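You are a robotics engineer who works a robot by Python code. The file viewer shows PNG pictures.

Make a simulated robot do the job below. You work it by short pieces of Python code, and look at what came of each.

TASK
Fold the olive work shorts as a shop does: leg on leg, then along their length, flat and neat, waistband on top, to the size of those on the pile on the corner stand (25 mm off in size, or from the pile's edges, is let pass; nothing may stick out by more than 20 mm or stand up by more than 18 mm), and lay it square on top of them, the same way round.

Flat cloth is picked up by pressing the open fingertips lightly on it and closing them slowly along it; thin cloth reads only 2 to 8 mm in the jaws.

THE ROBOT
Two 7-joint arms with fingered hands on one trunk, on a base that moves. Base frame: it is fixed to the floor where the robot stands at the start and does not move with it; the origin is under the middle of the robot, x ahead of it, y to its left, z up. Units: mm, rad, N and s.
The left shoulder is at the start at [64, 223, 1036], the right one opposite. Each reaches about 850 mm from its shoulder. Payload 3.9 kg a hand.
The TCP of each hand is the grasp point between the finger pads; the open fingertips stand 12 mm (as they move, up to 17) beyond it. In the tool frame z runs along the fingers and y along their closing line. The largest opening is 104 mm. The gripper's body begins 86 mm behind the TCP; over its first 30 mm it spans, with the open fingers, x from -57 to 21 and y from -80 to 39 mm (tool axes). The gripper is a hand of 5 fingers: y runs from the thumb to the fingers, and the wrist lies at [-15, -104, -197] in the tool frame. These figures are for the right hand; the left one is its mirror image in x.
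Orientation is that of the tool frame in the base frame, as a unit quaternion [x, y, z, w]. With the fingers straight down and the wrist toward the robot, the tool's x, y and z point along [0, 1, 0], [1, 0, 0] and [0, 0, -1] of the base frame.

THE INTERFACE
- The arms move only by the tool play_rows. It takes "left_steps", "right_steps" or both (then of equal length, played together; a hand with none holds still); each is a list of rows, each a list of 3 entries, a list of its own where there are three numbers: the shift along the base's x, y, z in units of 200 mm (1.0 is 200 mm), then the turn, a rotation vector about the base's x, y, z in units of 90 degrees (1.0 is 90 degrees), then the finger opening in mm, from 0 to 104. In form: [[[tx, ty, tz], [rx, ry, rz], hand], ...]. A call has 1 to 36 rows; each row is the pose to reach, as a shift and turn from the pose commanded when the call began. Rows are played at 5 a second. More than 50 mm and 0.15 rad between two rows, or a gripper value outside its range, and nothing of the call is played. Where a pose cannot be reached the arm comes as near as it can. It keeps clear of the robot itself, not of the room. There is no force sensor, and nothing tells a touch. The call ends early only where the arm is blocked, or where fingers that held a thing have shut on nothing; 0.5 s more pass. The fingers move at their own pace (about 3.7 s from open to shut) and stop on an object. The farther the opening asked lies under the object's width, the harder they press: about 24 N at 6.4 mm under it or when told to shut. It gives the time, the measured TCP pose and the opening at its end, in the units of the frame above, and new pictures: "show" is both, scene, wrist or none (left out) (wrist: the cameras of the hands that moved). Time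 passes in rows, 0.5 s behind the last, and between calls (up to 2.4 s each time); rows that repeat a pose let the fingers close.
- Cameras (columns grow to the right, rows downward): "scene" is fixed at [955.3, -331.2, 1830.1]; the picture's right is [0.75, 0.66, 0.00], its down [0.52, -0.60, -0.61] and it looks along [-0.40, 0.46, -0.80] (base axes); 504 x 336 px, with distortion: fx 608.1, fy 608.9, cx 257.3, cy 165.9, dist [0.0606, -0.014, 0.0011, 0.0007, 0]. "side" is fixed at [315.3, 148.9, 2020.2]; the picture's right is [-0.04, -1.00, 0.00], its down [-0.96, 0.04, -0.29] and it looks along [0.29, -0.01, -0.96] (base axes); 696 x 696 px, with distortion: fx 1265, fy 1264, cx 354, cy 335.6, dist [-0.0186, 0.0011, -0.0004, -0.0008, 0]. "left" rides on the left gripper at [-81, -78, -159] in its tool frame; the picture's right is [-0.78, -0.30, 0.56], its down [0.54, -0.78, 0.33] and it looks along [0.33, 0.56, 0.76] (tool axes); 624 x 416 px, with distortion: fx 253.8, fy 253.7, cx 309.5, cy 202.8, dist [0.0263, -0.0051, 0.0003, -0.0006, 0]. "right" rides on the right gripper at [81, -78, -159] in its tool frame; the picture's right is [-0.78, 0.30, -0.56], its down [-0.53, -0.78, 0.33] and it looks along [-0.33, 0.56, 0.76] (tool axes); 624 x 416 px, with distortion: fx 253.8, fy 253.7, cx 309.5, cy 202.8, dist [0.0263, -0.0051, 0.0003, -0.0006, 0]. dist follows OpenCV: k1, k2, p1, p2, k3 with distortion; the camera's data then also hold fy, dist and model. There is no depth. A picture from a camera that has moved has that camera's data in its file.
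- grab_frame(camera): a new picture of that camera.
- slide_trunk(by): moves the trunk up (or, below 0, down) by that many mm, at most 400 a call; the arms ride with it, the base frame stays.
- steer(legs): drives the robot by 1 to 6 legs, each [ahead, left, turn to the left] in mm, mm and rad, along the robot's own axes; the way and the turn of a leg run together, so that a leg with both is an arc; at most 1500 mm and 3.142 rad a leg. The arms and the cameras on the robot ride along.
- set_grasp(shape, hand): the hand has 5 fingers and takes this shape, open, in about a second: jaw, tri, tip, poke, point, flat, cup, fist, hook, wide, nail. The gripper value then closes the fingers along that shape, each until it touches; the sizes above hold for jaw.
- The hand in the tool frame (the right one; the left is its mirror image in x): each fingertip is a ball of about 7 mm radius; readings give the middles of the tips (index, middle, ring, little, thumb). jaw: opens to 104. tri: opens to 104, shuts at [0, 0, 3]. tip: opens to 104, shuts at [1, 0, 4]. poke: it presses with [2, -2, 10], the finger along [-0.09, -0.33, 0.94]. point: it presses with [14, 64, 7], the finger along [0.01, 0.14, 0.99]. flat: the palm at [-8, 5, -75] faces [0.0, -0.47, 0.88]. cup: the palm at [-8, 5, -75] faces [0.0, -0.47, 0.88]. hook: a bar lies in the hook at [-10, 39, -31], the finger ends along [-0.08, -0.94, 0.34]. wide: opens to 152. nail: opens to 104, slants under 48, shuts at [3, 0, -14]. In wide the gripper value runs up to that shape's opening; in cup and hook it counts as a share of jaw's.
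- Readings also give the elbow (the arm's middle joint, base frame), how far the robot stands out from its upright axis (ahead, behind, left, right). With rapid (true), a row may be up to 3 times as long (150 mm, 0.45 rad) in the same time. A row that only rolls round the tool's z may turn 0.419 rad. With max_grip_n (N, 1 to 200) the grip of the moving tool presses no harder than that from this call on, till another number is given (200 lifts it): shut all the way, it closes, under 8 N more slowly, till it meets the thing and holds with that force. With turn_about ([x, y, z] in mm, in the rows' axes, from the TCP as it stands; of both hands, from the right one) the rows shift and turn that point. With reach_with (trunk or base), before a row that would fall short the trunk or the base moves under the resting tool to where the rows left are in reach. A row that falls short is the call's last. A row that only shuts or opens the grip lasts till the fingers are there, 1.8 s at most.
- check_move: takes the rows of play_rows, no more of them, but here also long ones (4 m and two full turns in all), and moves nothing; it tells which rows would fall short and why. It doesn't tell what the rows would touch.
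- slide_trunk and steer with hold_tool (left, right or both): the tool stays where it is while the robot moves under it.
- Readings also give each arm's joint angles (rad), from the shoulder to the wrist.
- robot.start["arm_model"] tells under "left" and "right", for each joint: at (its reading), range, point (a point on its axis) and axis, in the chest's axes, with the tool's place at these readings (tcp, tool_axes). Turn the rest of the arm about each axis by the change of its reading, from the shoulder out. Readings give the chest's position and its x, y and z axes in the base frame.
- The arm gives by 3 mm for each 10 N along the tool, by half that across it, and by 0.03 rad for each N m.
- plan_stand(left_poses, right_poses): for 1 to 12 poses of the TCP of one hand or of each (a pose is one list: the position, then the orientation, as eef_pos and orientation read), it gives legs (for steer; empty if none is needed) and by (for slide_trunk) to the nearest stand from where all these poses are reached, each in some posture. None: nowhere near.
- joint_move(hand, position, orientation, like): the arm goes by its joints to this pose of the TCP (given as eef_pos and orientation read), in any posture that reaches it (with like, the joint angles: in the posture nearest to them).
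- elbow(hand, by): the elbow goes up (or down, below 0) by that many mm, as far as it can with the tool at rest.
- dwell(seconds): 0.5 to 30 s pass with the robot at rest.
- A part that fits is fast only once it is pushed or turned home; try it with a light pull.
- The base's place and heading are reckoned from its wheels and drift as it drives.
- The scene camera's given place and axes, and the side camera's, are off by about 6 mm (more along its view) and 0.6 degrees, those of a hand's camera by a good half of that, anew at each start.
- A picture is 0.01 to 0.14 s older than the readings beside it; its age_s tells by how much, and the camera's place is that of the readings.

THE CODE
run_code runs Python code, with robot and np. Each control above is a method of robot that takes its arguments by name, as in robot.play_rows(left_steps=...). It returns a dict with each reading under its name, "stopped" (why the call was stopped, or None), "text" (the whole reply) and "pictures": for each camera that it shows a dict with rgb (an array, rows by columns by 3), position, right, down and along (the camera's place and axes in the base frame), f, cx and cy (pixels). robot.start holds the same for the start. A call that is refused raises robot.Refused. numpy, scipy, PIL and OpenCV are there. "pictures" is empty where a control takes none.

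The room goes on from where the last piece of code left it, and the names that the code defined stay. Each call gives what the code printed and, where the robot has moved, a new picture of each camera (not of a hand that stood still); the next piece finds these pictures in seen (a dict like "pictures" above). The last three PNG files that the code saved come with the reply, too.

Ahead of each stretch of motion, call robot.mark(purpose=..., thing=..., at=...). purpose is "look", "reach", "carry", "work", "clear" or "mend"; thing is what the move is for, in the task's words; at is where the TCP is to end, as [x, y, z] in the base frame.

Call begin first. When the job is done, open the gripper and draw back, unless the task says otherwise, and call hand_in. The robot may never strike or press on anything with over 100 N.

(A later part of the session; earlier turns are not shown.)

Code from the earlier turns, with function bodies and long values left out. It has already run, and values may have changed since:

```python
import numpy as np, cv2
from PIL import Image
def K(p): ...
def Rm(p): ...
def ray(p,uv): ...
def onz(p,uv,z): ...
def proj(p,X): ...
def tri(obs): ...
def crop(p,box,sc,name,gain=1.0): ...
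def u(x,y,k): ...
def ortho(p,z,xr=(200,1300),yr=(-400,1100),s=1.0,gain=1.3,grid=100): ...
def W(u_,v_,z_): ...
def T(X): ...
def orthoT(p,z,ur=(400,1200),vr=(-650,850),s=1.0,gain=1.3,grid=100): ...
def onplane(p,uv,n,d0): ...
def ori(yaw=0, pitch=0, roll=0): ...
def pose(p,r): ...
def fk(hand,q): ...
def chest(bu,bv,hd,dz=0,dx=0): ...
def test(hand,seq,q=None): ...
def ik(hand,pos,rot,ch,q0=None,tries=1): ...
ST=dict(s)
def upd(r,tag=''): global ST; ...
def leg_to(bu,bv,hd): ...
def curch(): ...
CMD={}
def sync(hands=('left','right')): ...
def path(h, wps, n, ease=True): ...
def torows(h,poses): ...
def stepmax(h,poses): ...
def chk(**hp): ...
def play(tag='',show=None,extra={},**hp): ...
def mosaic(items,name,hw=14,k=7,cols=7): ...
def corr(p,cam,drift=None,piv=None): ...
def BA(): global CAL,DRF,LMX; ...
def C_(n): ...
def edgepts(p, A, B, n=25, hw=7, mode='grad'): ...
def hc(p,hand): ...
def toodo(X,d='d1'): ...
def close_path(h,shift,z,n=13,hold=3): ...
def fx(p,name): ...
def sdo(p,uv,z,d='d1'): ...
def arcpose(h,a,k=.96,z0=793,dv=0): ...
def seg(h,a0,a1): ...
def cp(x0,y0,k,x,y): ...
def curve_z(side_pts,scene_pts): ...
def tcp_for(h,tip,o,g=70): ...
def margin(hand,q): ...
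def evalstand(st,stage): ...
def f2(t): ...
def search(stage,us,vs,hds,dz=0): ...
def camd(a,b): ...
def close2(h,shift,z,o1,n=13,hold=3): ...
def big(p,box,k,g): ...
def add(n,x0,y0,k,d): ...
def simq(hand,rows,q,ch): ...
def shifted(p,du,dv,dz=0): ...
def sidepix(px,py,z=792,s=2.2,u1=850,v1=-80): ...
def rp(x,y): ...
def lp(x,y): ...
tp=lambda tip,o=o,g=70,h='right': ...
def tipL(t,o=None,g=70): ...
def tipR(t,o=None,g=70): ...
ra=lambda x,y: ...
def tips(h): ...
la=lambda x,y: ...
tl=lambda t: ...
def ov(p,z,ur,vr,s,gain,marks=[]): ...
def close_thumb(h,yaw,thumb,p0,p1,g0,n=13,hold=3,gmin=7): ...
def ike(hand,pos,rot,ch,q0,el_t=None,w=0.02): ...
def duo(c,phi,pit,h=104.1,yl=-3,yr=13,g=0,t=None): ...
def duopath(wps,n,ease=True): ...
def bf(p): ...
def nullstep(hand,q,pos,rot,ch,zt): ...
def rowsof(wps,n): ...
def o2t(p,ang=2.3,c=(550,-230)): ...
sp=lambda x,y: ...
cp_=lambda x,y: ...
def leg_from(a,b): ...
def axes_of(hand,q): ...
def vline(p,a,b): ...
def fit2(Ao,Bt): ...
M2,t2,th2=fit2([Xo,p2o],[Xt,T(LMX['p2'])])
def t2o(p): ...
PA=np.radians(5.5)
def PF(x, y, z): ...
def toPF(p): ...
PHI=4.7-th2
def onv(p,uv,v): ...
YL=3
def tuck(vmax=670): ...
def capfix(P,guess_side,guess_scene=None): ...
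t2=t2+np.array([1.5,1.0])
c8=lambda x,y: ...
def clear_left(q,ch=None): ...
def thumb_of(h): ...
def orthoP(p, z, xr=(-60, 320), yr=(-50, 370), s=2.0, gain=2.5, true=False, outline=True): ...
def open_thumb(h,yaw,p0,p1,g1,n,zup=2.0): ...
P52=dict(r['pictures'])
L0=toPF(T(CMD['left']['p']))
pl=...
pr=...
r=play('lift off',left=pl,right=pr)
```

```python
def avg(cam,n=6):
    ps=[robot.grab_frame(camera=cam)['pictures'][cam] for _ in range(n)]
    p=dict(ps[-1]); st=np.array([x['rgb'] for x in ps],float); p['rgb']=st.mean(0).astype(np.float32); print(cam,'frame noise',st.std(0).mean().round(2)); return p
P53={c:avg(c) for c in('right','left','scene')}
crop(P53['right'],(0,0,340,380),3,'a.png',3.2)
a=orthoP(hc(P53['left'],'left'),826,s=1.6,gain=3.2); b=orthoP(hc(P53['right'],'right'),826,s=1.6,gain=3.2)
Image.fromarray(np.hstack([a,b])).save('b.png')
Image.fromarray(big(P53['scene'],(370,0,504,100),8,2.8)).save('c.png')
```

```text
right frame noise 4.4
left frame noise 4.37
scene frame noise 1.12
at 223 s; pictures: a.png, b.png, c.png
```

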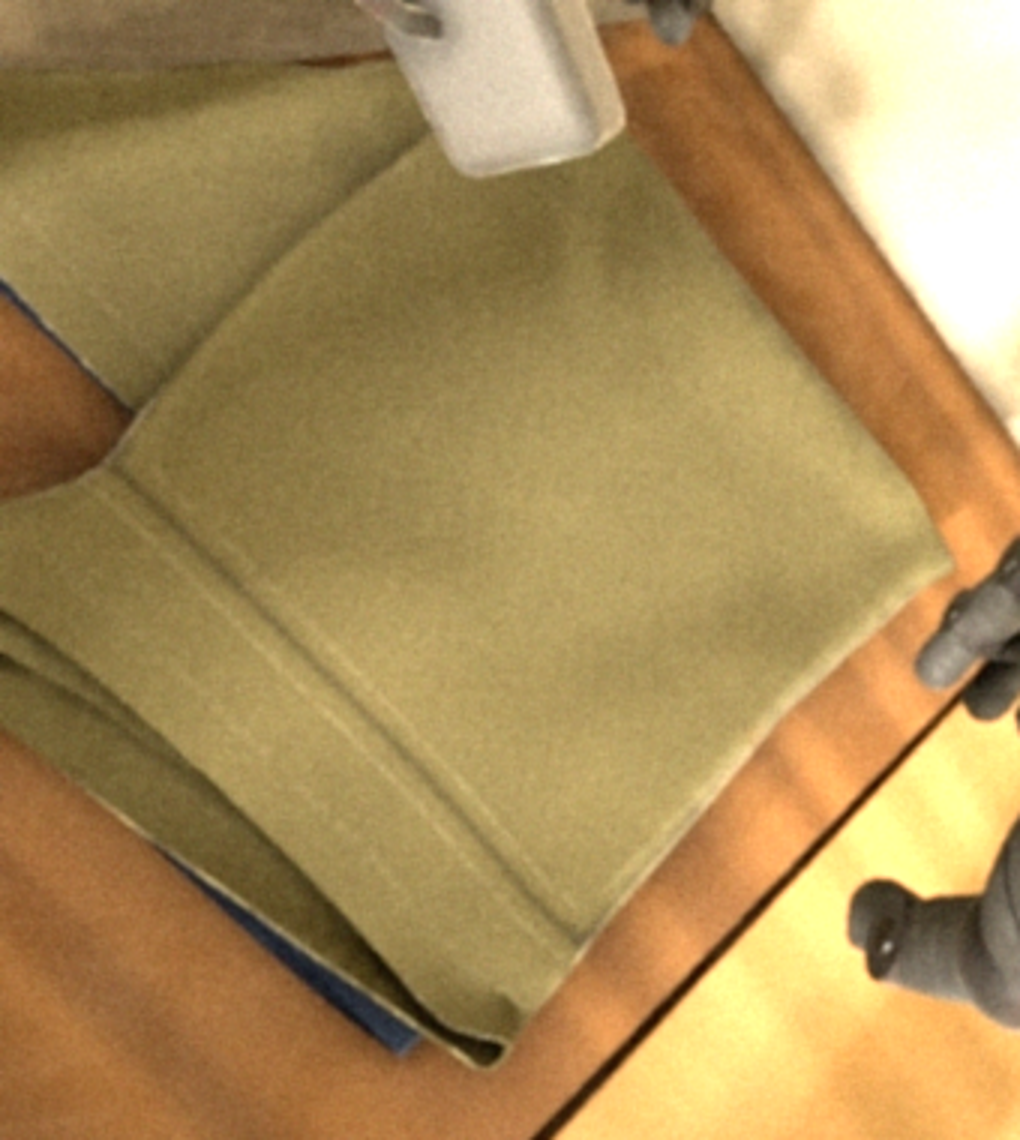

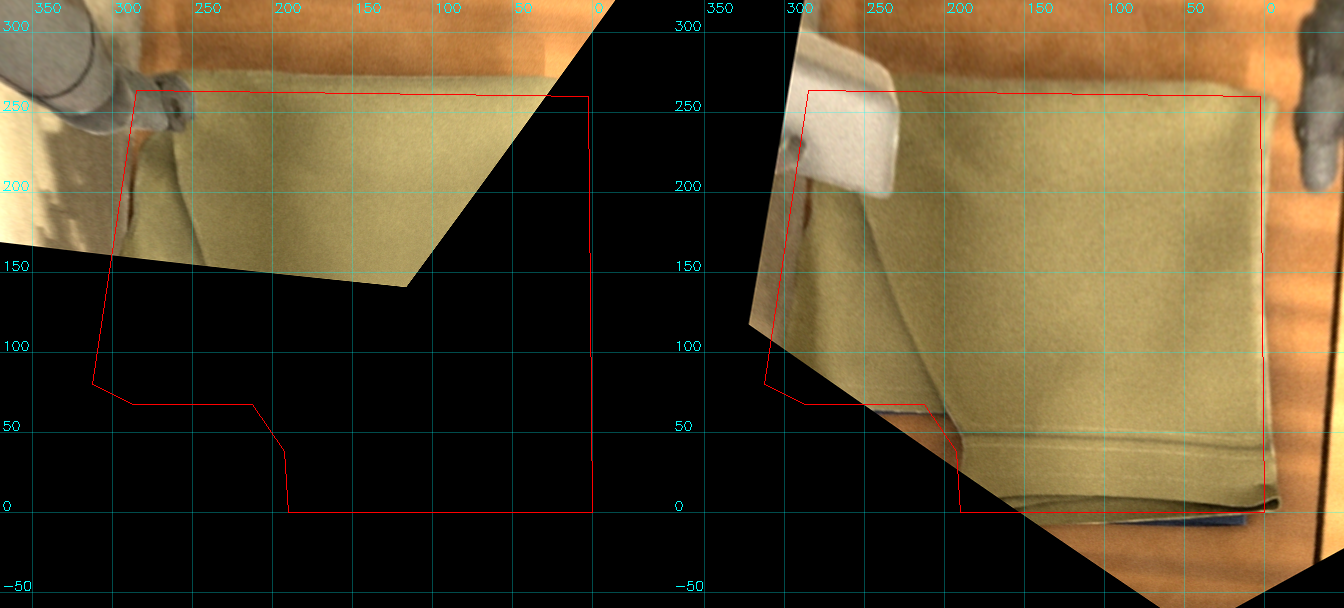

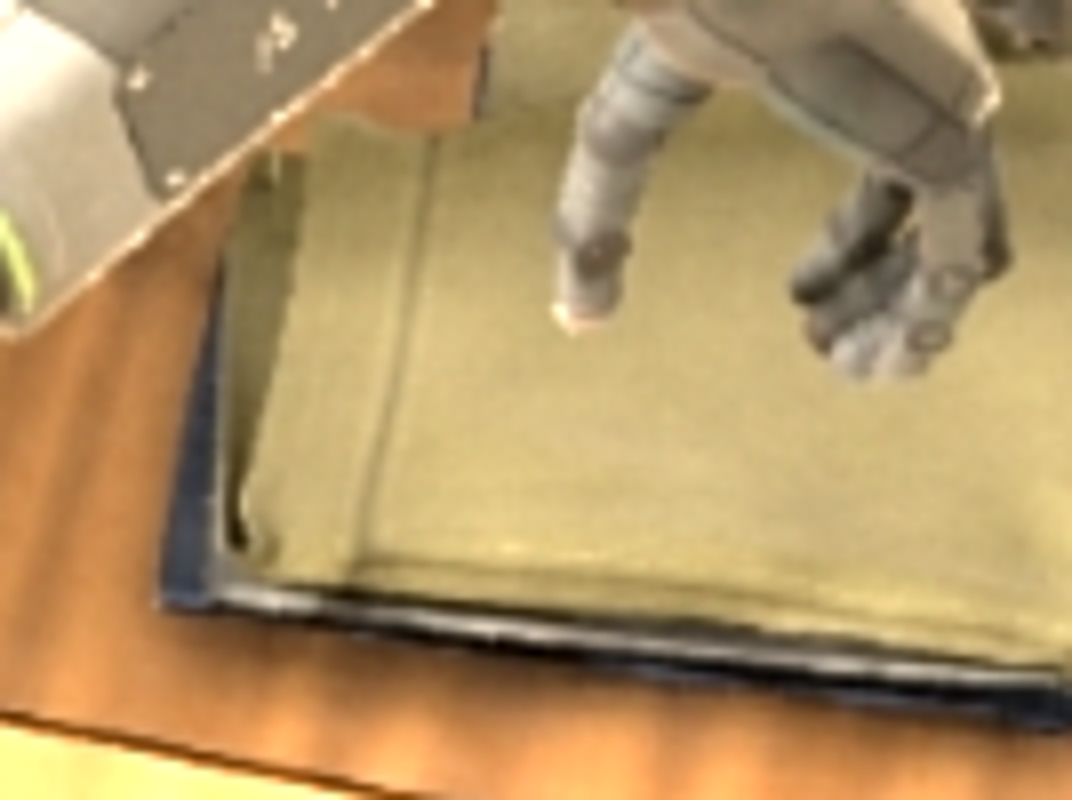

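```python
def toPFt(X):  # true base coords -> pile frame
    t=T(X); d=t[:2]-[724,431]; return np.array([d[0]*np.cos(PA)+d[1]*np.sin(PA),-d[0]*np.sin(PA)+d[1]*np.cos(PA),t[2]])
def pcam(p,name):
    # camera expressed in the pile frame
    true=name in('scene','side'); p=fx(p,name) if true else hc(p,name); q=dict(p)
    def tp_(X,vec=False):
        X=T(X)
        if not true: X=np.r_[M2@X[:2]+(0 if vec else t2),X[2]]
        d=X[:2]-(0 if vec else np.array([724,431])); return np.array([d[0]*np.cos(PA)+d[1]*np.sin(PA),-d[0]*np.sin(PA)+d[1]*np.cos(PA),X[2]])
    q['position']=tp_(p['position'])
    for k in('right','down','along'): q[k]=tp_(p[k],True)
    return q
Rp=pcam(P53['right'],'right'); Sp=pcam(P53['scene'],'scene'); Lp=pcam(P53['left'],'left')
r3=lambda x,y:((x+.5)/3-.5,(y+.5)/3-.5)
for nm,a,b in [('navy corner',(402,1054),(160,600)),('waist centre curl',(495,1055),(238,545)),('seam centre',(578,940),(357,562)),('seam outer',(112,465),(435,133)),('hem/hip cross',(137,412),(480,118))]:
    X,e=tri([(Rp,r3(*a)),(Sp,c8(*b))]); print(nm,X.round(1),e)
# check of the scene camera against the right thumb and index
print('thumb',toPF(tips('right')[4]).round(1),tri([(Rp,r3(878,915)),(Sp,c8(585,305))]))
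def silh(p,y,gain=1):
    # x of the far silhouette on two planes -> ray
    out=[]
    for z in(815,850):
        im=ortho(p,z,(200,330),(y-4,y+4),2,1,0).astype(float).mean(1); rg=(im[:,0]-im[:,1])/(im.sum(1)+1)
        lo_,hi_=np.median(rg[-60:-20]),np.percentile(rg[:140],85); k=np.where(rg>(lo_+hi_)/2)[0]; k=k[k<220]; out.append(330-(k.max()+.5)/2 if len(k) else np.nan)
    return out
for y in(60,100,140,180,210):
    print(y,{n:np.round(silh(p,y),1).tolist() for n,p in[('R53',Rp),('L53',Lp),('R52',pcam(P52['right'],'right')),('L52',pcam(P52['left'],'left'))]})
print(Rp['position'],Lp['position'])
```

```text
navy corner [-13.2   7.4 787.2] [1.3, 1.3]
waist centre curl [  4.4  -7.3 826.9] [1.5, 1.5]
seam centre [ 39.4  -2.3 822.4] [1.2, 1.2]
seam outer [ 47.8 183.2 835.6] [0.5, 0.5]
hem/hip cross [ 61.2 193.7 835.4] [0.5, 0.5]
thumb [ 79.  -25.6 949.9] (array([ 76.73, -27.11, 947.65]), [1.0, 1.0])
60 {'R53': [279.2, 249.8], 'L53': [282.2, 251.8], 'R52': [290.2, 243.8], 'L52': [288.8, 246.2]}
100 {'R53': [279.2, 249.2], 'L53': [282.2, 251.8], 'R52': [290.8, 243.2], 'L52': [288.8, 247.2]}
140 {'R53': [279.2, 250.2], 'L53': [282.8, 252.2], 'R52': [289.8, 243.2], 'L52': [288.8, 246.8]}
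180 {'R53': [280.2, 252.2], 'L53': [283.8, 253.8], 'R52': [289.8, 243.8], 'L52': [288.8, 246.8]}
210 {'R53': [283.8, 253.2], 'L53': [286.2, 255.2], 'R52': [290.2, 241.2], 'L52': [289.2, 245.8]}
[  28.49   46.46 1112.94] [ 113.34  131.19 1009.32]
at 223 s; pictures: none, as the robot has not moved
```

```python
print('top outer corner',[onz(Sp,c8(310,117),z).round(1) for z in(825,835)])
print('lower outer corner',[onz(Sp,c8(250,152),z).round(1) for z in(812,820,828)])
print('mid layer',[onz(Sp,c8(277,155),z).round(1) for z in(820,828)])
print('R: top edge',[onz(Rp,r3(*p),832).round(1) for p in[(0,608),(200,775),(420,1005)]])
print('R: mid edge',[onz(Rp,r3(*p),822).round(1) for p in[(0,655),(150,745)]])
print('R: low edge',[onz(Rp,r3(*p),818).round(1) for p in[(0,730),(200,880),(420,1030)]])
print('R: hip',[onz(Rp,r3(*p),832).round(1) for p in[(0,500),(112,465),(200,345),(290,250),(430,130)]])
print('R: hem',[onz(Rp,r3(*p),820).round(1) for p in[(0,285),(130,408)]])
print('R: leg edge',[onz(Rp,r3(*p),z).round(1) for z in(820,835) for p in[(0,72),(200,68),(390,58)]])
print('R: shade line',[onz(Rp,r3(*p),821).round(1) for p in[(0,150),(150,122),(280,85)]])
Image.fromarray(np.hstack([big(P53['scene'],(395,0,450,50),14,2.8),big(P53['right'],(0,130,70,270),5,3.4)])).save('c.png')
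crop(P53['left'],(240,250,400,416),6,'b.png',3.8)
crop(P53['right'],(0,0,160,100),7,'a.png',3.6)
```

```text
top outer corner [array([  9.5, 197.2, 825. ]), array([  8.5, 184.2, 835. ])]
lower outer corner [array([ -6.7, 192.8, 812. ]), array([ -7.3, 182.5, 820. ]), array([ -8. , 172.3, 828. ])]
mid layer [array([  1.2, 182.7, 820. ]), array([  0.4, 172.5, 828. ])]
R: top edge [array([  9.6, 163.8, 832. ]), array([ 10.2, 103.7, 832. ]), array([  3.8,  18.9, 832. ])]
R: mid edge [array([  1.8, 157.6, 822. ]), array([  7.5, 119.4, 822. ])]
R: low edge [array([ -9.7, 142.8, 818. ]), array([ -7.4,  83.5, 818. ]), array([ -1.6,  12.2, 818. ])]
R: hip [array([ 26.1, 187.7, 832. ]), array([ 48.5, 185. , 832. ]), array([ 86.4, 206.7, 832. ]), array([126.1, 224.7, 832. ]), array([195.5, 249.7, 832. ])]
R: hem [array([ 63.2, 247.4, 820. ]), array([ 63. , 203.7, 820. ])]
R: leg edge [array([104.4, 306.5, 820. ]), array([151.5, 297. , 820. ]), array([210.7, 287.8, 820. ]), array([100.5, 293.2, 835. ]), array([145.2, 284.1, 835. ]), array([201.4, 275.4, 835. ])]
R: shade line [array([ 88.5, 283.3, 821. ]), array([126.1, 282.2, 821. ]), array([168.5, 285.4, 821. ])]
at 223 s; pictures: c.png, b.png, a.png
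```

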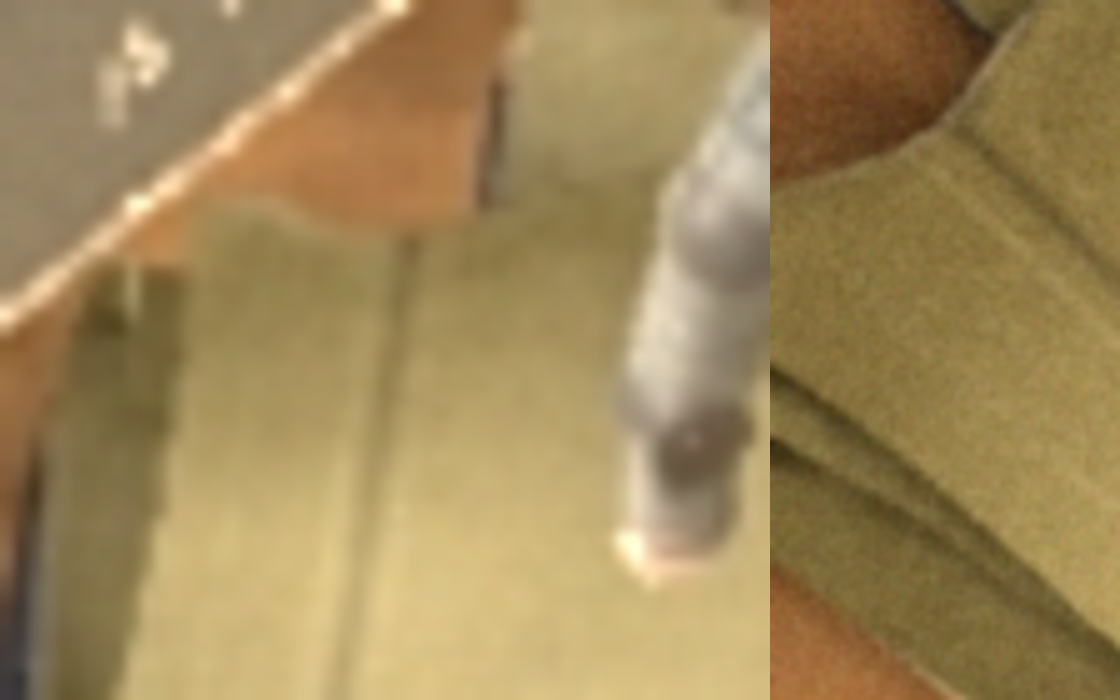

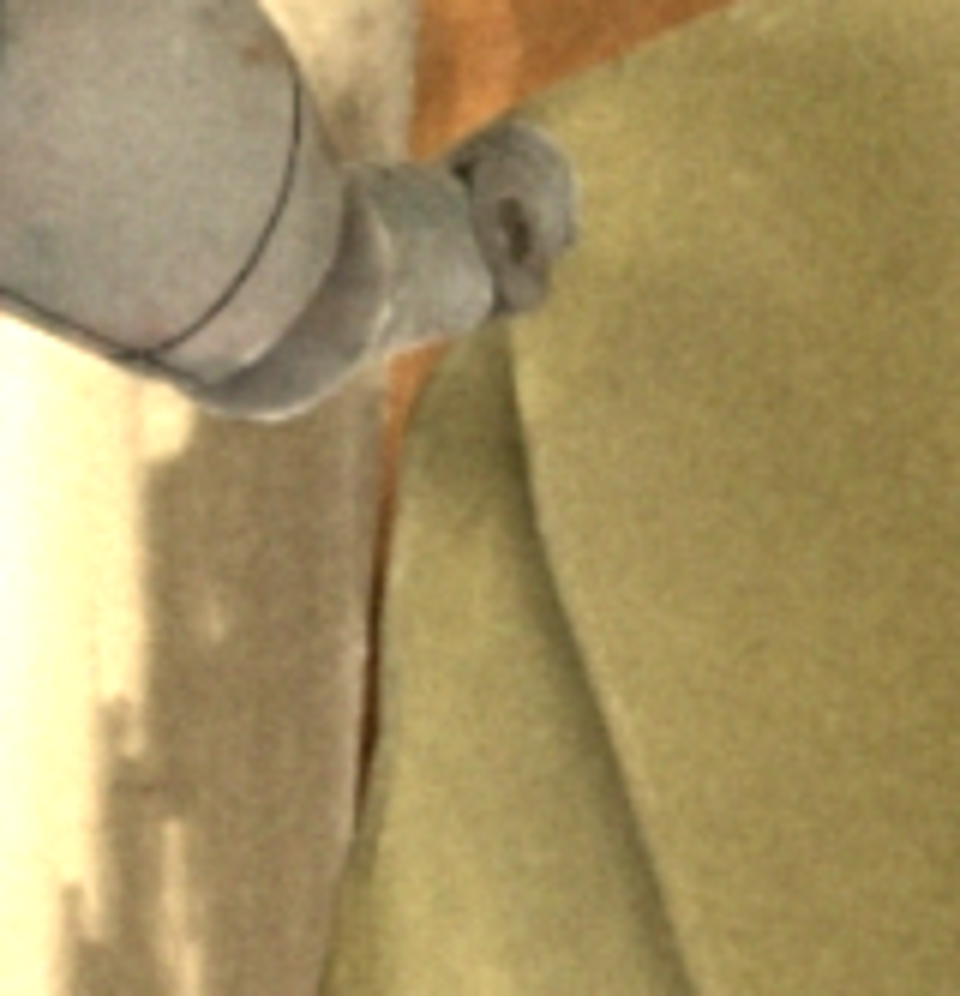

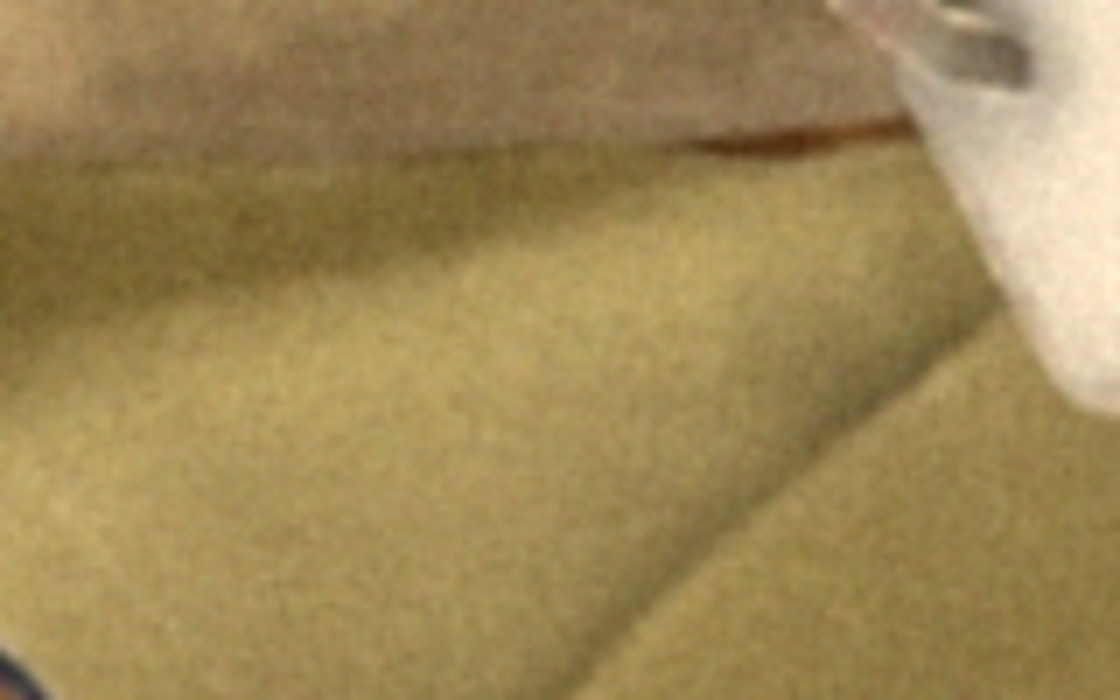

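```python
robot.mark(purpose='work',thing='pat the olive work shorts flat',at=W(*PF(160,35,800)).tolist())
r=robot.set_grasp(shape='flat',hand='right'); upd(r,'flatR'); 
r=robot.set_grasp(shape='flat',hand='left'); upd(r,'flatL'); print(r['text'])
P54={c:avg(c,4) for c in('right','left','scene')}
Image.fromarray(np.hstack([big(P54['left'],(0,0,624,416),1,2.4),big(P54['right'],(0,0,624,416),1,2.4)])).save('a.png')
Image.fromarray(big(P54['scene'],(370,0,504,100),8,2.8)).save('c.png')
```

```text
flatR stopped: None t 224.1 base [119.92 393.39] hd 10.7
   left [907.98 708.23 888.8 ] open 35.3 q [1.391, 0.019, -0.271, 0.789, 0.04, -0.956, 0.262] elbow [447. 682. 937.]
   right [809.51 453.11 949.8 ] open 96.0 q [1.796, 0.244, -1.183, 1.03, 1.122, -1.431, 0.483] elbow [ 549.  183. 1056.]
flatL stopped: None t 225.0 base [119.83 393.43] hd 10.7
   left [907.98 708.23 889.  ] open 96.0 q [1.391, 0.019, -0.271, 0.789, 0.04, -0.956, 0.262] elbow [447. 682. 937.]
   right [809.47 453.02 949.8 ] open 0.0 q [1.796, 0.244, -1.183, 1.03, 1.122, -1.431, 0.483] elbow [ 549.  183. 1056.]
time_s: 225.0
left_eef_pos: [548.5, 1012.5, 889.0]
left_orientation: [0.443, 0.876, 0.17, 0.088]
left_opening: 96.0
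left_shape: flat
left_fingertips: [[-12.1, 93.3, -21.5], [9.2, 99.1, -13.5], [31.9, 91.6, -17.5], [53.1, 69.6, -30.9], [-45.7, 52.5, -44.6]]
left_joint angles: [1.391, 0.019, -0.271, 0.789, 0.04, -0.956, 0.262]
left_elbow: [137.0, 804.0, 937.0]
right_eef_pos: [560.4, 739.2, 949.8]
right_orientation: [0.356, 0.933, -0.04, -0.016]
right_opening: 0.0
right_shape: flat
right_fingertips: [[11.7, 95.7, -24.9], [-11.7, 105.9, -19.2], [-31.9, 97.6, -23.9], [-55.0, 76.1, -35.4], [39.6, 56.9, -47.1]]
right_joint angles: [1.796, 0.244, -1.183, 1.03, 1.122, -1.431, 0.483]
right_elbow: [430.0, 388.0, 1056.0]
trunk travel left (down, up): [-163.0, 229.0]
robot x, y, heading: [-47.7, 408.5, 0.598]
stands out: [930.0, 430.0, 280.0, 360.0]
chest position: [-25.2, 422.9, 1043.0]
chest axes: [[0.8124, 0.5513, -0.1898], [-0.5615, 0.8275, 0.0], [0.157, 0.1066, 0.9818]]
right frame noise 4.06
left frame noise 3.4
scene frame noise 1.03
at 225 s; pictures: scene, right, left, side, a.png, c.png
```

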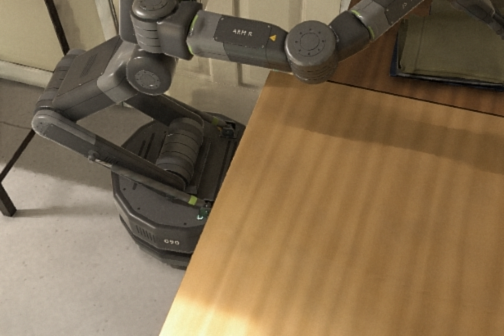

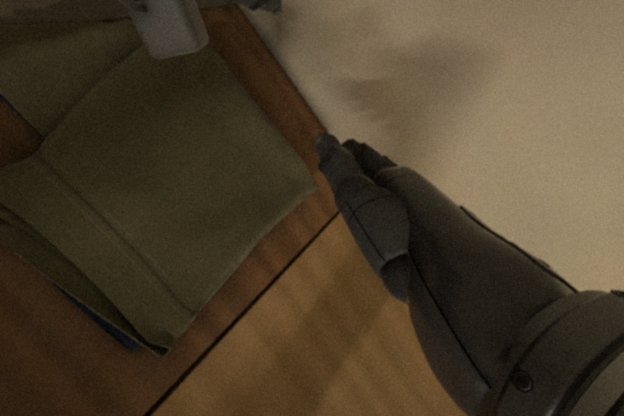

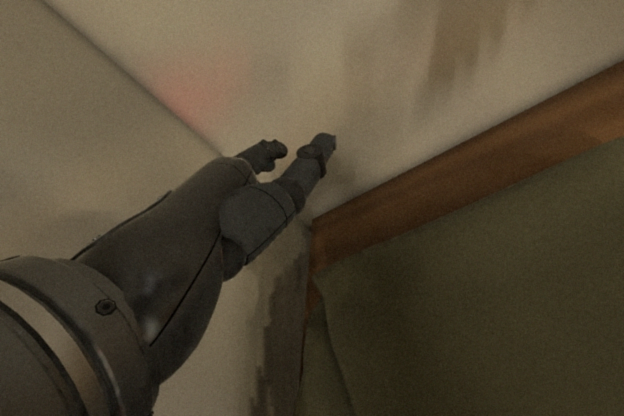

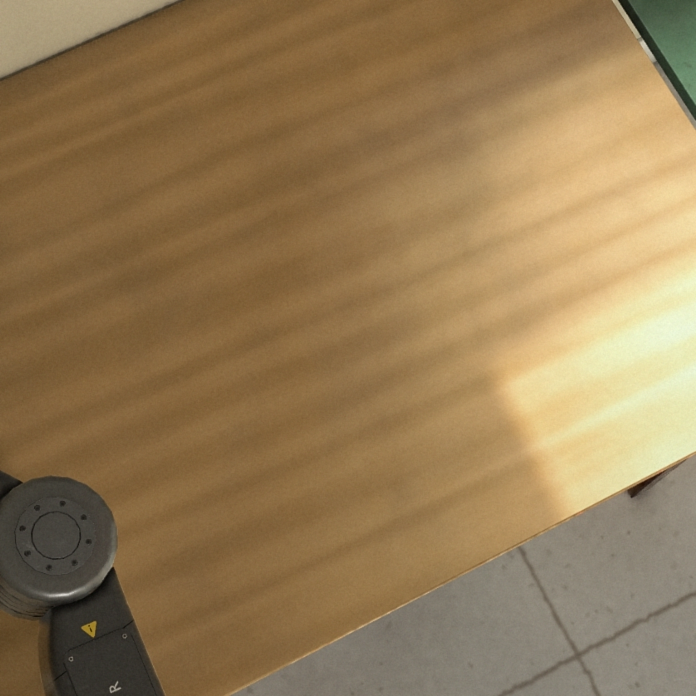

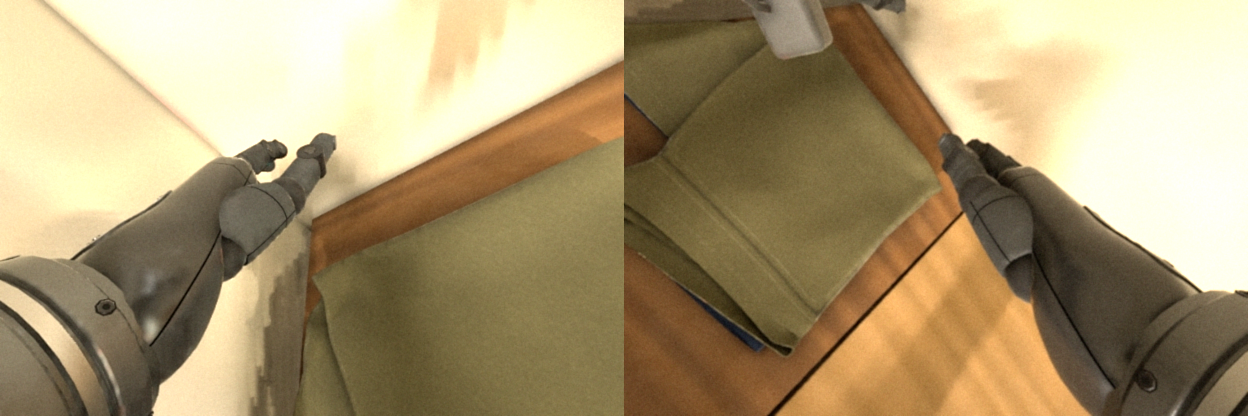

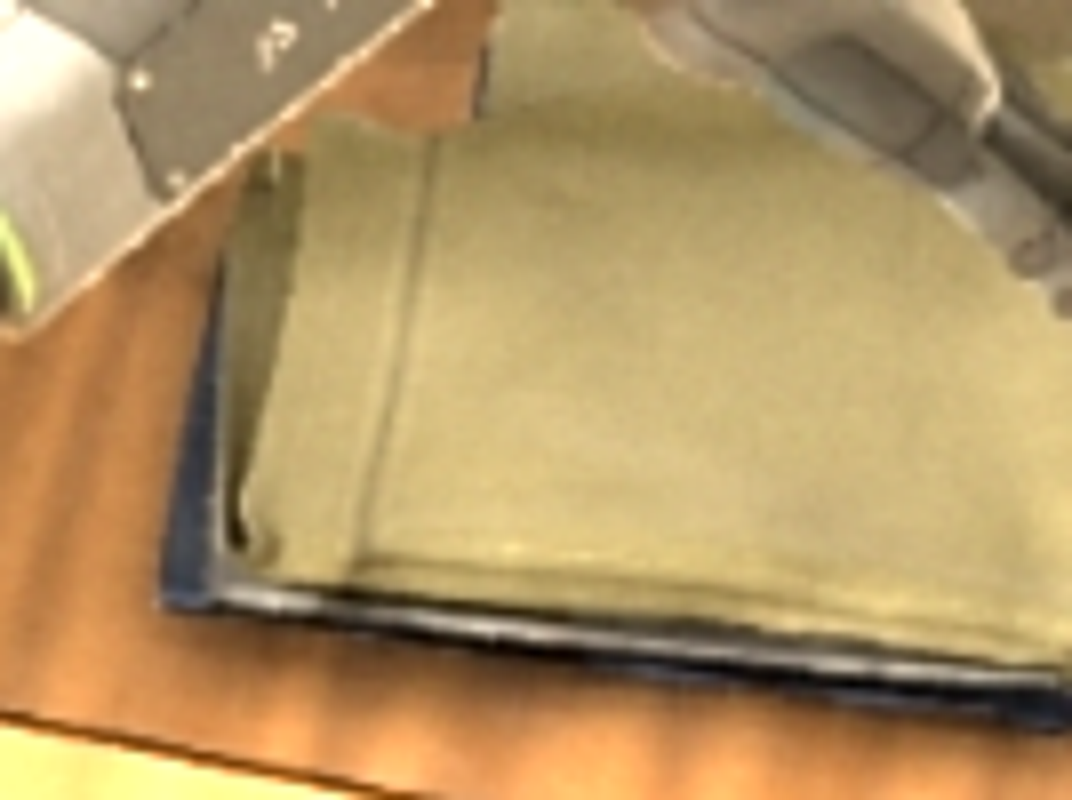

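```python
sync(); CMD['left']['g']=CMD['right']['g']=104.
def flatwp(h,x,y,z,dyaw,pit=18,t=None):
    o=ori(PHI+dyaw,pit); off=np.array([11.7 if h=='left' else -11.7,105.9,-19.2])
    return (tuple(T(W(*PF(x,y,z))-o.apply(off))),o,104.)+(() if t is None else (t,))
pl=path('left',[flatwp('left',266,228,872,3,t=5),flatwp('left',265,228,840,3,t=7),flatwp('left',265,228,829,3,t=9),flatwp('left',265,228,829,3,t=10),flatwp('left',262,222,875,3,t=13)],13,ease=False)
pr=path('right',[flatwp('right',262,28,875,18,t=5),flatwp('right',265,28,840,18,t=7),flatwp('right',265,28,828,18,t=9),flatwp('right',265,28,828,18,t=10),flatwp('right',258,20,878,18,t=13)],13,ease=False)
print([camd(a,b) for a,b in zip(pl,pr)])
for h,p in(('left',pl),('right',pr)): print(h,[(round(e),el.round().tolist(),round(q[3],2)) for e,q,el in simq(h,p,ST[h+'_joint angles'],curch())][::3])
print(toPF(T(pl[8][0])),toPF(T(pr[8][0])),'cam z',[(p[8][0]+p[8][1].apply([s*81,-78,-159]))[2].round() for p,s in((pl,-1),(pr,1))])
c=chk(left=pl,right=pr)
```

```text
[134, 107, 88, 79, 79, 78, 78, 78, 78, 78, 78, 79, 81]
left [(0, [438.0, 685.0, 908.0], np.float64(0.95)), (0, [409.0, 690.0, 857.0], np.float64(1.19)), (0, [395.0, 689.0, 838.0], np.float64(1.17)), (0, [393.0, 688.0, 835.0], np.float64(1.16)), (0, [404.0, 688.0, 849.0], np.float64(1.22))]
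right [(0, [552.0, 183.0, 1034.0], np.float64(1.04)), (0, [547.0, 172.0, 977.0], np.float64(1.12)), (0, [538.0, 169.0, 941.0], np.float64(1.11)), (0, [536.0, 171.0, 936.0], np.float64(1.09)), (0, [541.0, 155.0, 957.0], np.float64(1.2))]
[170.74 212.67 778.01] [171.    11.15 777.01] cam z [np.float64(905.0), np.float64(904.0)]
{'left': (np.float64(25.7), 0.018), 'right': (np.float64(35.3), 0.08)}
every row is in reach
left fingertips at the last pose, as now bent (base frame): [[569.0, 994.0, 873.0], [565.0, 1017.0, 867.0], [545.0, 1030.0, 868.0], [513.0, 1035.0, 874.0], [550.0, 940.0, 883.0]]
right fingertips at the last pose, as now bent (base frame): [[643.0, 854.0, 880.0], [667.0, 847.0, 878.0], [676.0, 825.0, 880.0], [678.0, 792.0, 885.0], [592.0, 839.0, 889.0]]
at 225 s; pictures: scene, side
```

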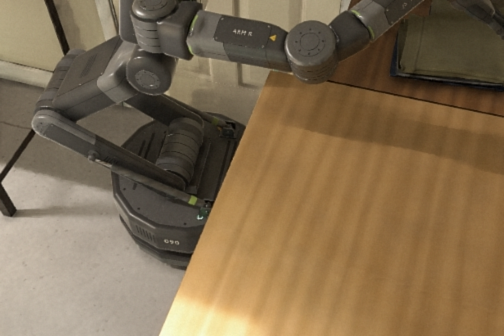

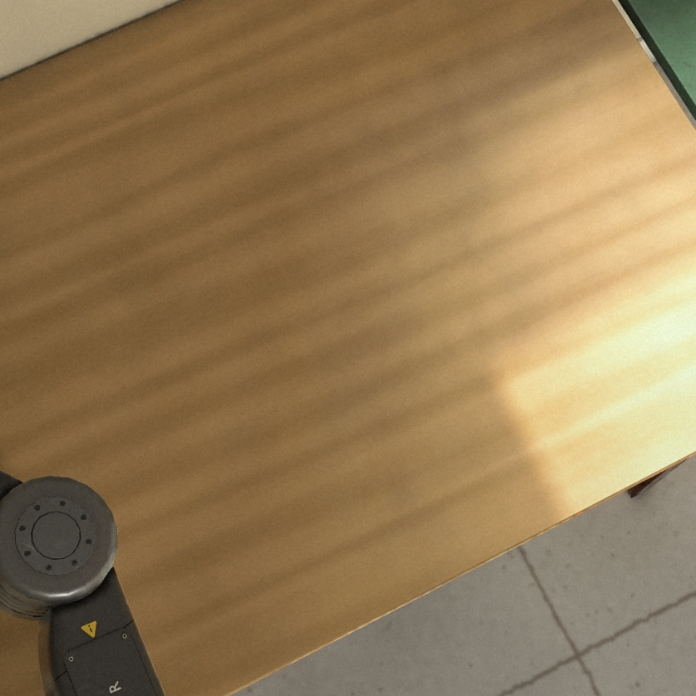

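```python
r=play('over fold',left=pl[:5],right=pr[:5]); print(clear_left(ST['left_joint angles']))
P55={c:avg(c,5) for c in('right','left','scene')}
Image.fromarray(np.vstack([big(P55['left'],(0,0,624,416),2,2.8),big(P55['right'],(0,0,624,416),2,2.8)])).save('a.png')
```

```text
over fold stopped: None t 226.7 base [119.83 393.43] hd 10.7
   left [839.56 687.26 820.5 ] open 0.0 q [1.141, 0.188, -0.48, 1.208, 0.187, -1.115, 0.396] elbow [400. 725. 864.]
   right [863.07 486.78 824.3 ] open 0.0 q [1.513, 0.307, -1.309, 1.166, 0.661, -0.869, 0.782] elbow [541. 162. 965.]
    left meas-cmd [-0.75  0.4  -0.51] rot 0.006 tips [[-12.0, 96.0, -24.0], [10.0, 106.4, -20.7], [33.2, 97.7, -23.5], [53.6, 74.6, -35.9], [-39.9, 56.1, -47.2]]
    right meas-cmd [0.06 0.2  0.29] rot 0.003 tips [[11.7, 95.7, -24.9], [-11.7, 105.9, -19.2], [-31.9, 97.6, -23.9], [-55.0, 76.1, -35.4], [39.6, 56.9, -47.1]]
(40, 28)
right frame noise 4.75
left frame noise 2.66
scene frame noise 1.09
at 227 s; pictures: scene, right, left, side, a.png
```

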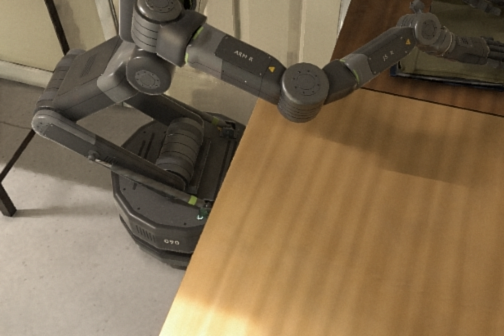

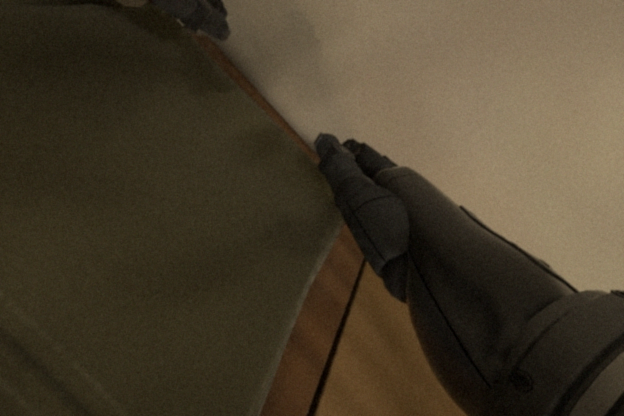

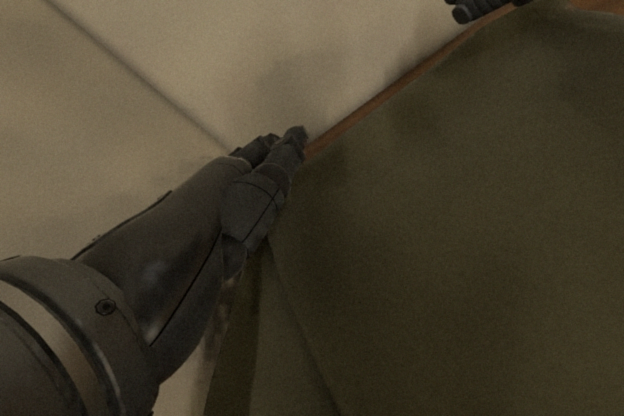

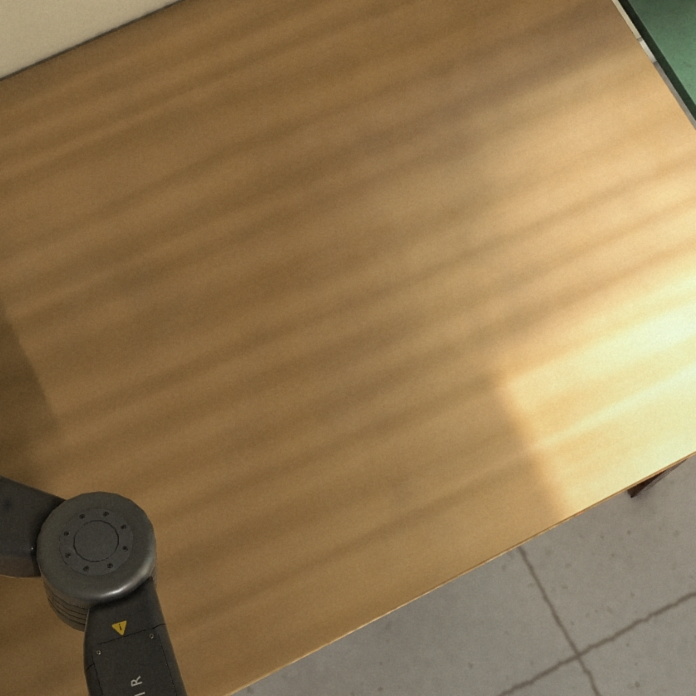

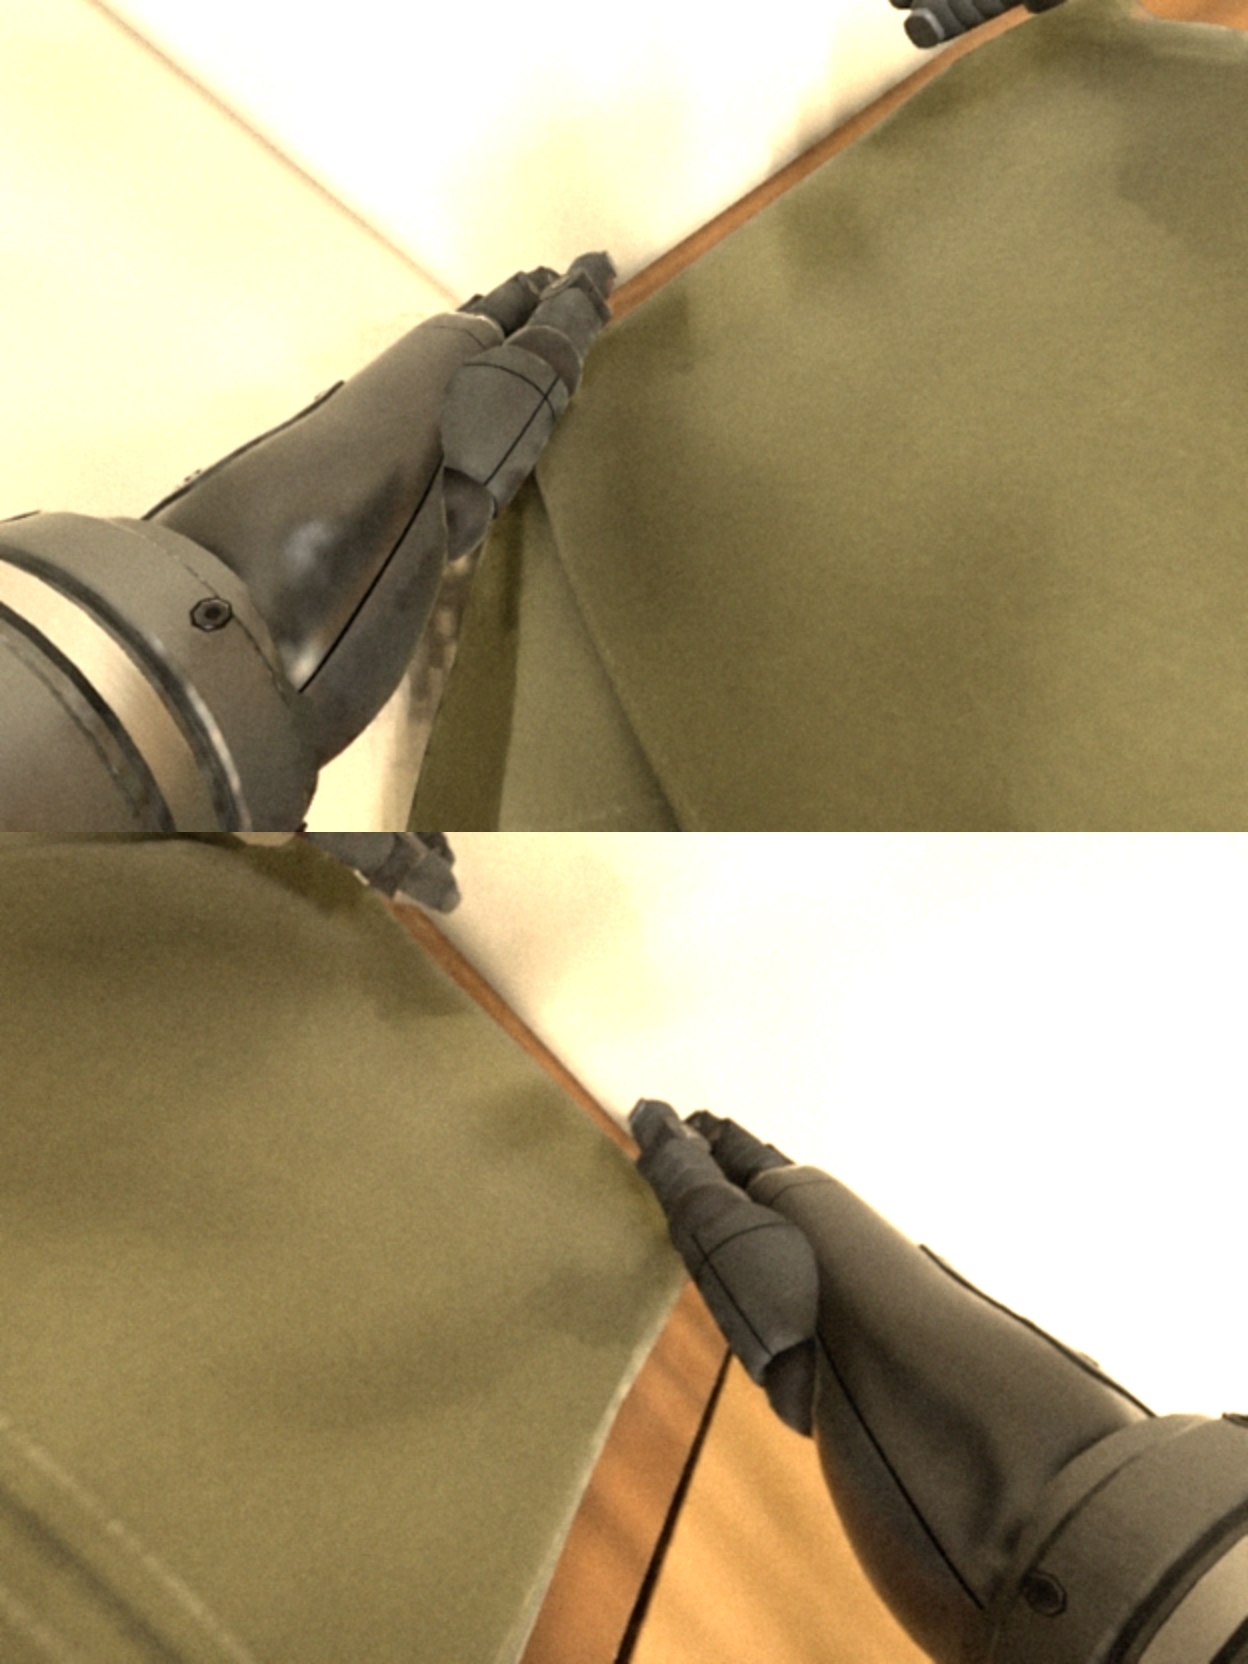

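```python
L55=pcam(P55['left'],'left'); R55=pcam(P55['right'],'right'); R54=pcam(P54['right'],'right'); L54=pcam(P54['left'],'left')
print(L55['position'].round(),R55['position'].round())
h2=lambda x,y:((x+.5)/2-.5,(y+.5)/2-.5)
def curve3d(pA,ptsA,pB,ptsB):
    # for each point in A, where its ray meets the polyline seen in B
    out=[]; B=np.array(ptsB,float)
    Bd=np.vstack([np.linspace(a,b,60) for a,b in zip(B[:-1],B[1:])])
    for a in ptsA:
        zs=np.arange(790,880,0.5); X=np.array([onz(pA,a,z) for z in zs]); uv=proj(pB,X)
        d=np.linalg.norm(uv[:,None]-Bd[None],axis=2).min(1); k=d.argmin(); out.append((X[k].round().tolist(),round(d[k],1)))
    return out
noseR53=[r3(*p) for p in[(628,135),(690,215),(745,290),(830,385),(905,478),(935,530),(955,568)]]
print('nose',curve3d(L55,[h2(*p) for p in[(615,325),(700,262),(780,198),(870,132),(950,65),(1030,20)]],Rp,noseR53))
print('nose',curve3d(R55,[h2(x,y-832) for x,y in[(395,910),(470,1000),(560,1085),(635,1158)]],Rp,noseR53))
legR53=[r3(*p) for p in[(0,72),(130,70),(200,66),(300,64),(390,58)]]
print('leg edge',curve3d(L55,[h2(*p) for p in[(412,825),(435,720),(460,625),(485,545)]],Rp,legR53))
shR53=[r3(*p) for p in[(0,150),(150,122),(280,85)]]
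print('shade',curve3d(L55,[h2(*p) for p in[(498,825),(512,720),(522,600)]],Rp,shR53))
hipR53=[r3(*p) for p in[(112,465),(140,412),(200,345),(290,250),(360,190),(430,130)]]
print('hip',curve3d(L55,[h2(*p) for p in[(688,825),(630,712),(575,590),(540,485)]],Rp,hipR53))
cenR53=[r3(*p) for p in[(512,1040),(590,935),(700,812),(780,720),(860,642),(920,590),(955,570)]]
print('centre',curve3d(R55,[h2(x,y-832) for x,y in[(525,1660),(570,1530),(620,1400),(655,1335),(688,1285)]],Rp,cenR53))
print('nose outer tip',tri([(L54,(313,276)),(R55,h2(235,835-832))]), [onz(L54,(313,276),z).round() for z in(835,845,855)])
```

```text
[ 47. 125. 950.] [ 30.  56. 951.]
nose [([265.0, 200.0, 834.0], np.float64(0.2)), ([257.0, 148.0, 838.0], np.float64(0.2)), ([257.0, 107.0, 840.0], np.float64(0.1)), ([258.0, 69.0, 839.0], np.float64(0.1)), ([254.0, 40.0, 844.0], np.float64(0.3)), ([251.0, 17.0, 840.0], np.float64(0.2))]
nose [([260.0, 214.0, 841.0], np.float64(0.2)), ([261.0, 165.0, 835.0], np.float64(0.1)), ([259.0, 107.0, 838.0], np.float64(0.0)), ([257.0, 56.0, 840.0], np.float64(0.1))]
leg edge [([82.0, 276.0, 847.0], np.float64(21.2)), ([112.0, 289.0, 836.0], np.float64(0.1)), ([141.0, 283.0, 838.0], np.float64(0.1)), ([176.0, 280.0, 834.0], np.float64(0.2))]
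shade [([92.0, 307.0, 790.0], np.float64(3.8)), ([124.0, 304.0, 790.0], np.float64(3.8)), ([176.0, 303.0, 790.0], np.float64(6.5))]
hip [([68.0, 192.0, 843.0], np.float64(0.0)), ([85.0, 195.0, 855.0], np.float64(0.0)), ([119.0, 211.0, 854.0], np.float64(0.1)), ([173.0, 233.0, 848.0], np.float64(0.1))]
centre [([74.0, -2.0, 828.0], np.float64(0.3)), ([106.0, -2.0, 822.0], np.float64(0.1)), ([157.0, -1.0, 817.0], np.float64(0.1)), ([193.0, -1.0, 820.0], np.float64(0.1)), ([232.0, -4.0, 826.0], np.float64(0.1))]
nose outer tip (array([276.87, 297.12, 806.84]), [13.2, 13.2]) [array([264., 268., 835.]), array([256., 261., 845.]), array([247., 253., 855.])]
at 227 s; pictures: none, as the robot has not moved
```

```python
pl=path('left',[flatwp('left',265,228,840,3,t=2),flatwp('left',265,228,829,3,t=4),flatwp('left',265,228,829,3,t=6),flatwp('left',266,228,872,3,t=9)],9,ease=False)
pr=path('right',[flatwp('right',265,28,840,18,t=2),flatwp('right',265,28,828,18,t=4),flatwp('right',265,28,828,18,t=6),flatwp('right',262,28,875,18,t=9)],9,ease=False)
r=play('pat1a',left=pl[:5],right=pr[:5]); print(clear_left(ST['left_joint angles']))
print([toPF(t).round(1) for h in('left','right') for t in tips(h)[[0,1,2]]])
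if not r['stopped']:
    r=play('pat1b',left=pl[6:],right=pr[6:]); print(clear_left(ST['left_joint angles']))
P56={c:avg(c,5) for c in('right','left','scene')}
Image.fromarray(np.vstack([big(P56['left'],(0,0,624,416),2,2.8),big(P56['right'],(0,0,624,416),2,2.8)])).save('a.png')
```

```text
pat1a stopped: None t 228.4 base [119.96 393.48] hd 10.7
   left [838.8  687.27 777.8 ] open 0.0 q [1.079, 0.183, -0.487, 1.173, 0.157, -1.023, 0.412] elbow [389. 721. 847.]
   right [865.86 487.42 776.8 ] open 0.0 q [1.436, 0.283, -1.314, 1.101, 0.593, -0.787, 0.798] elbow [535. 169. 941.]
    left meas-cmd [-0.52  0.54 -0.21] rot 0.007 tips [[-12.1, 97.9, -25.0], [9.0, 107.3, -20.3], [33.2, 97.7, -23.5], [53.6, 74.6, -35.9], [-39.9, 56.1, -47.2]]
    right meas-cmd [-0.12  0.44 -0.21] rot 0.003 tips [[11.7, 95.7, -24.9], [-11.7, 105.9, -19.2], [-31.9, 97.6, -23.9], [-55.0, 76.1, -35.4], [39.6, 56.9, -47.1]]
(47, 31)
[array([256. , 204.4, 831.9]), array([265.5, 225.9, 830.5]), array([254.4, 249.7, 830.7]), array([247.1,  47.4, 830.1]), array([264.9,  28.4, 827.9]), array([261.9,   6.4, 829.8])]
pat1b stopped: None t 229.7 base [119.83 393.43] hd 10.7
   left [839.51 687.39 821.  ] open 0.0 q [1.14, 0.185, -0.473, 1.21, 0.183, -1.119, 0.391] elbow [400. 723. 864.]
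   right [863.04 486.47 824.  ] open 96.0 q [1.511, 0.309, -1.306, 1.166, 0.661, -0.873, 0.78] elbow [541. 162. 965.]
    left meas-cmd [-0.8   0.53 -0.01] rot 0.004 tips [[-12.5, 96.4, -25.2], [9.9, 107.1, -19.1], [33.2, 97.7, -23.5], [53.6, 74.6, -35.9], [-39.9, 56.1, -47.2]]
    right meas-cmd [ 0.04 -0.12 -0.01] rot 0.004 tips [[10.7, 96.4, -24.5], [-11.7, 105.9, -19.2], [-31.9, 97.6, -23.9], [-55.0, 76.1, -35.4], [39.6, 56.9, -47.1]]
(40, 29)
right frame noise 2.89
left frame noise 3.51
scene frame noise 1.09
at 230 s; pictures: scene, right, side, a.png
```

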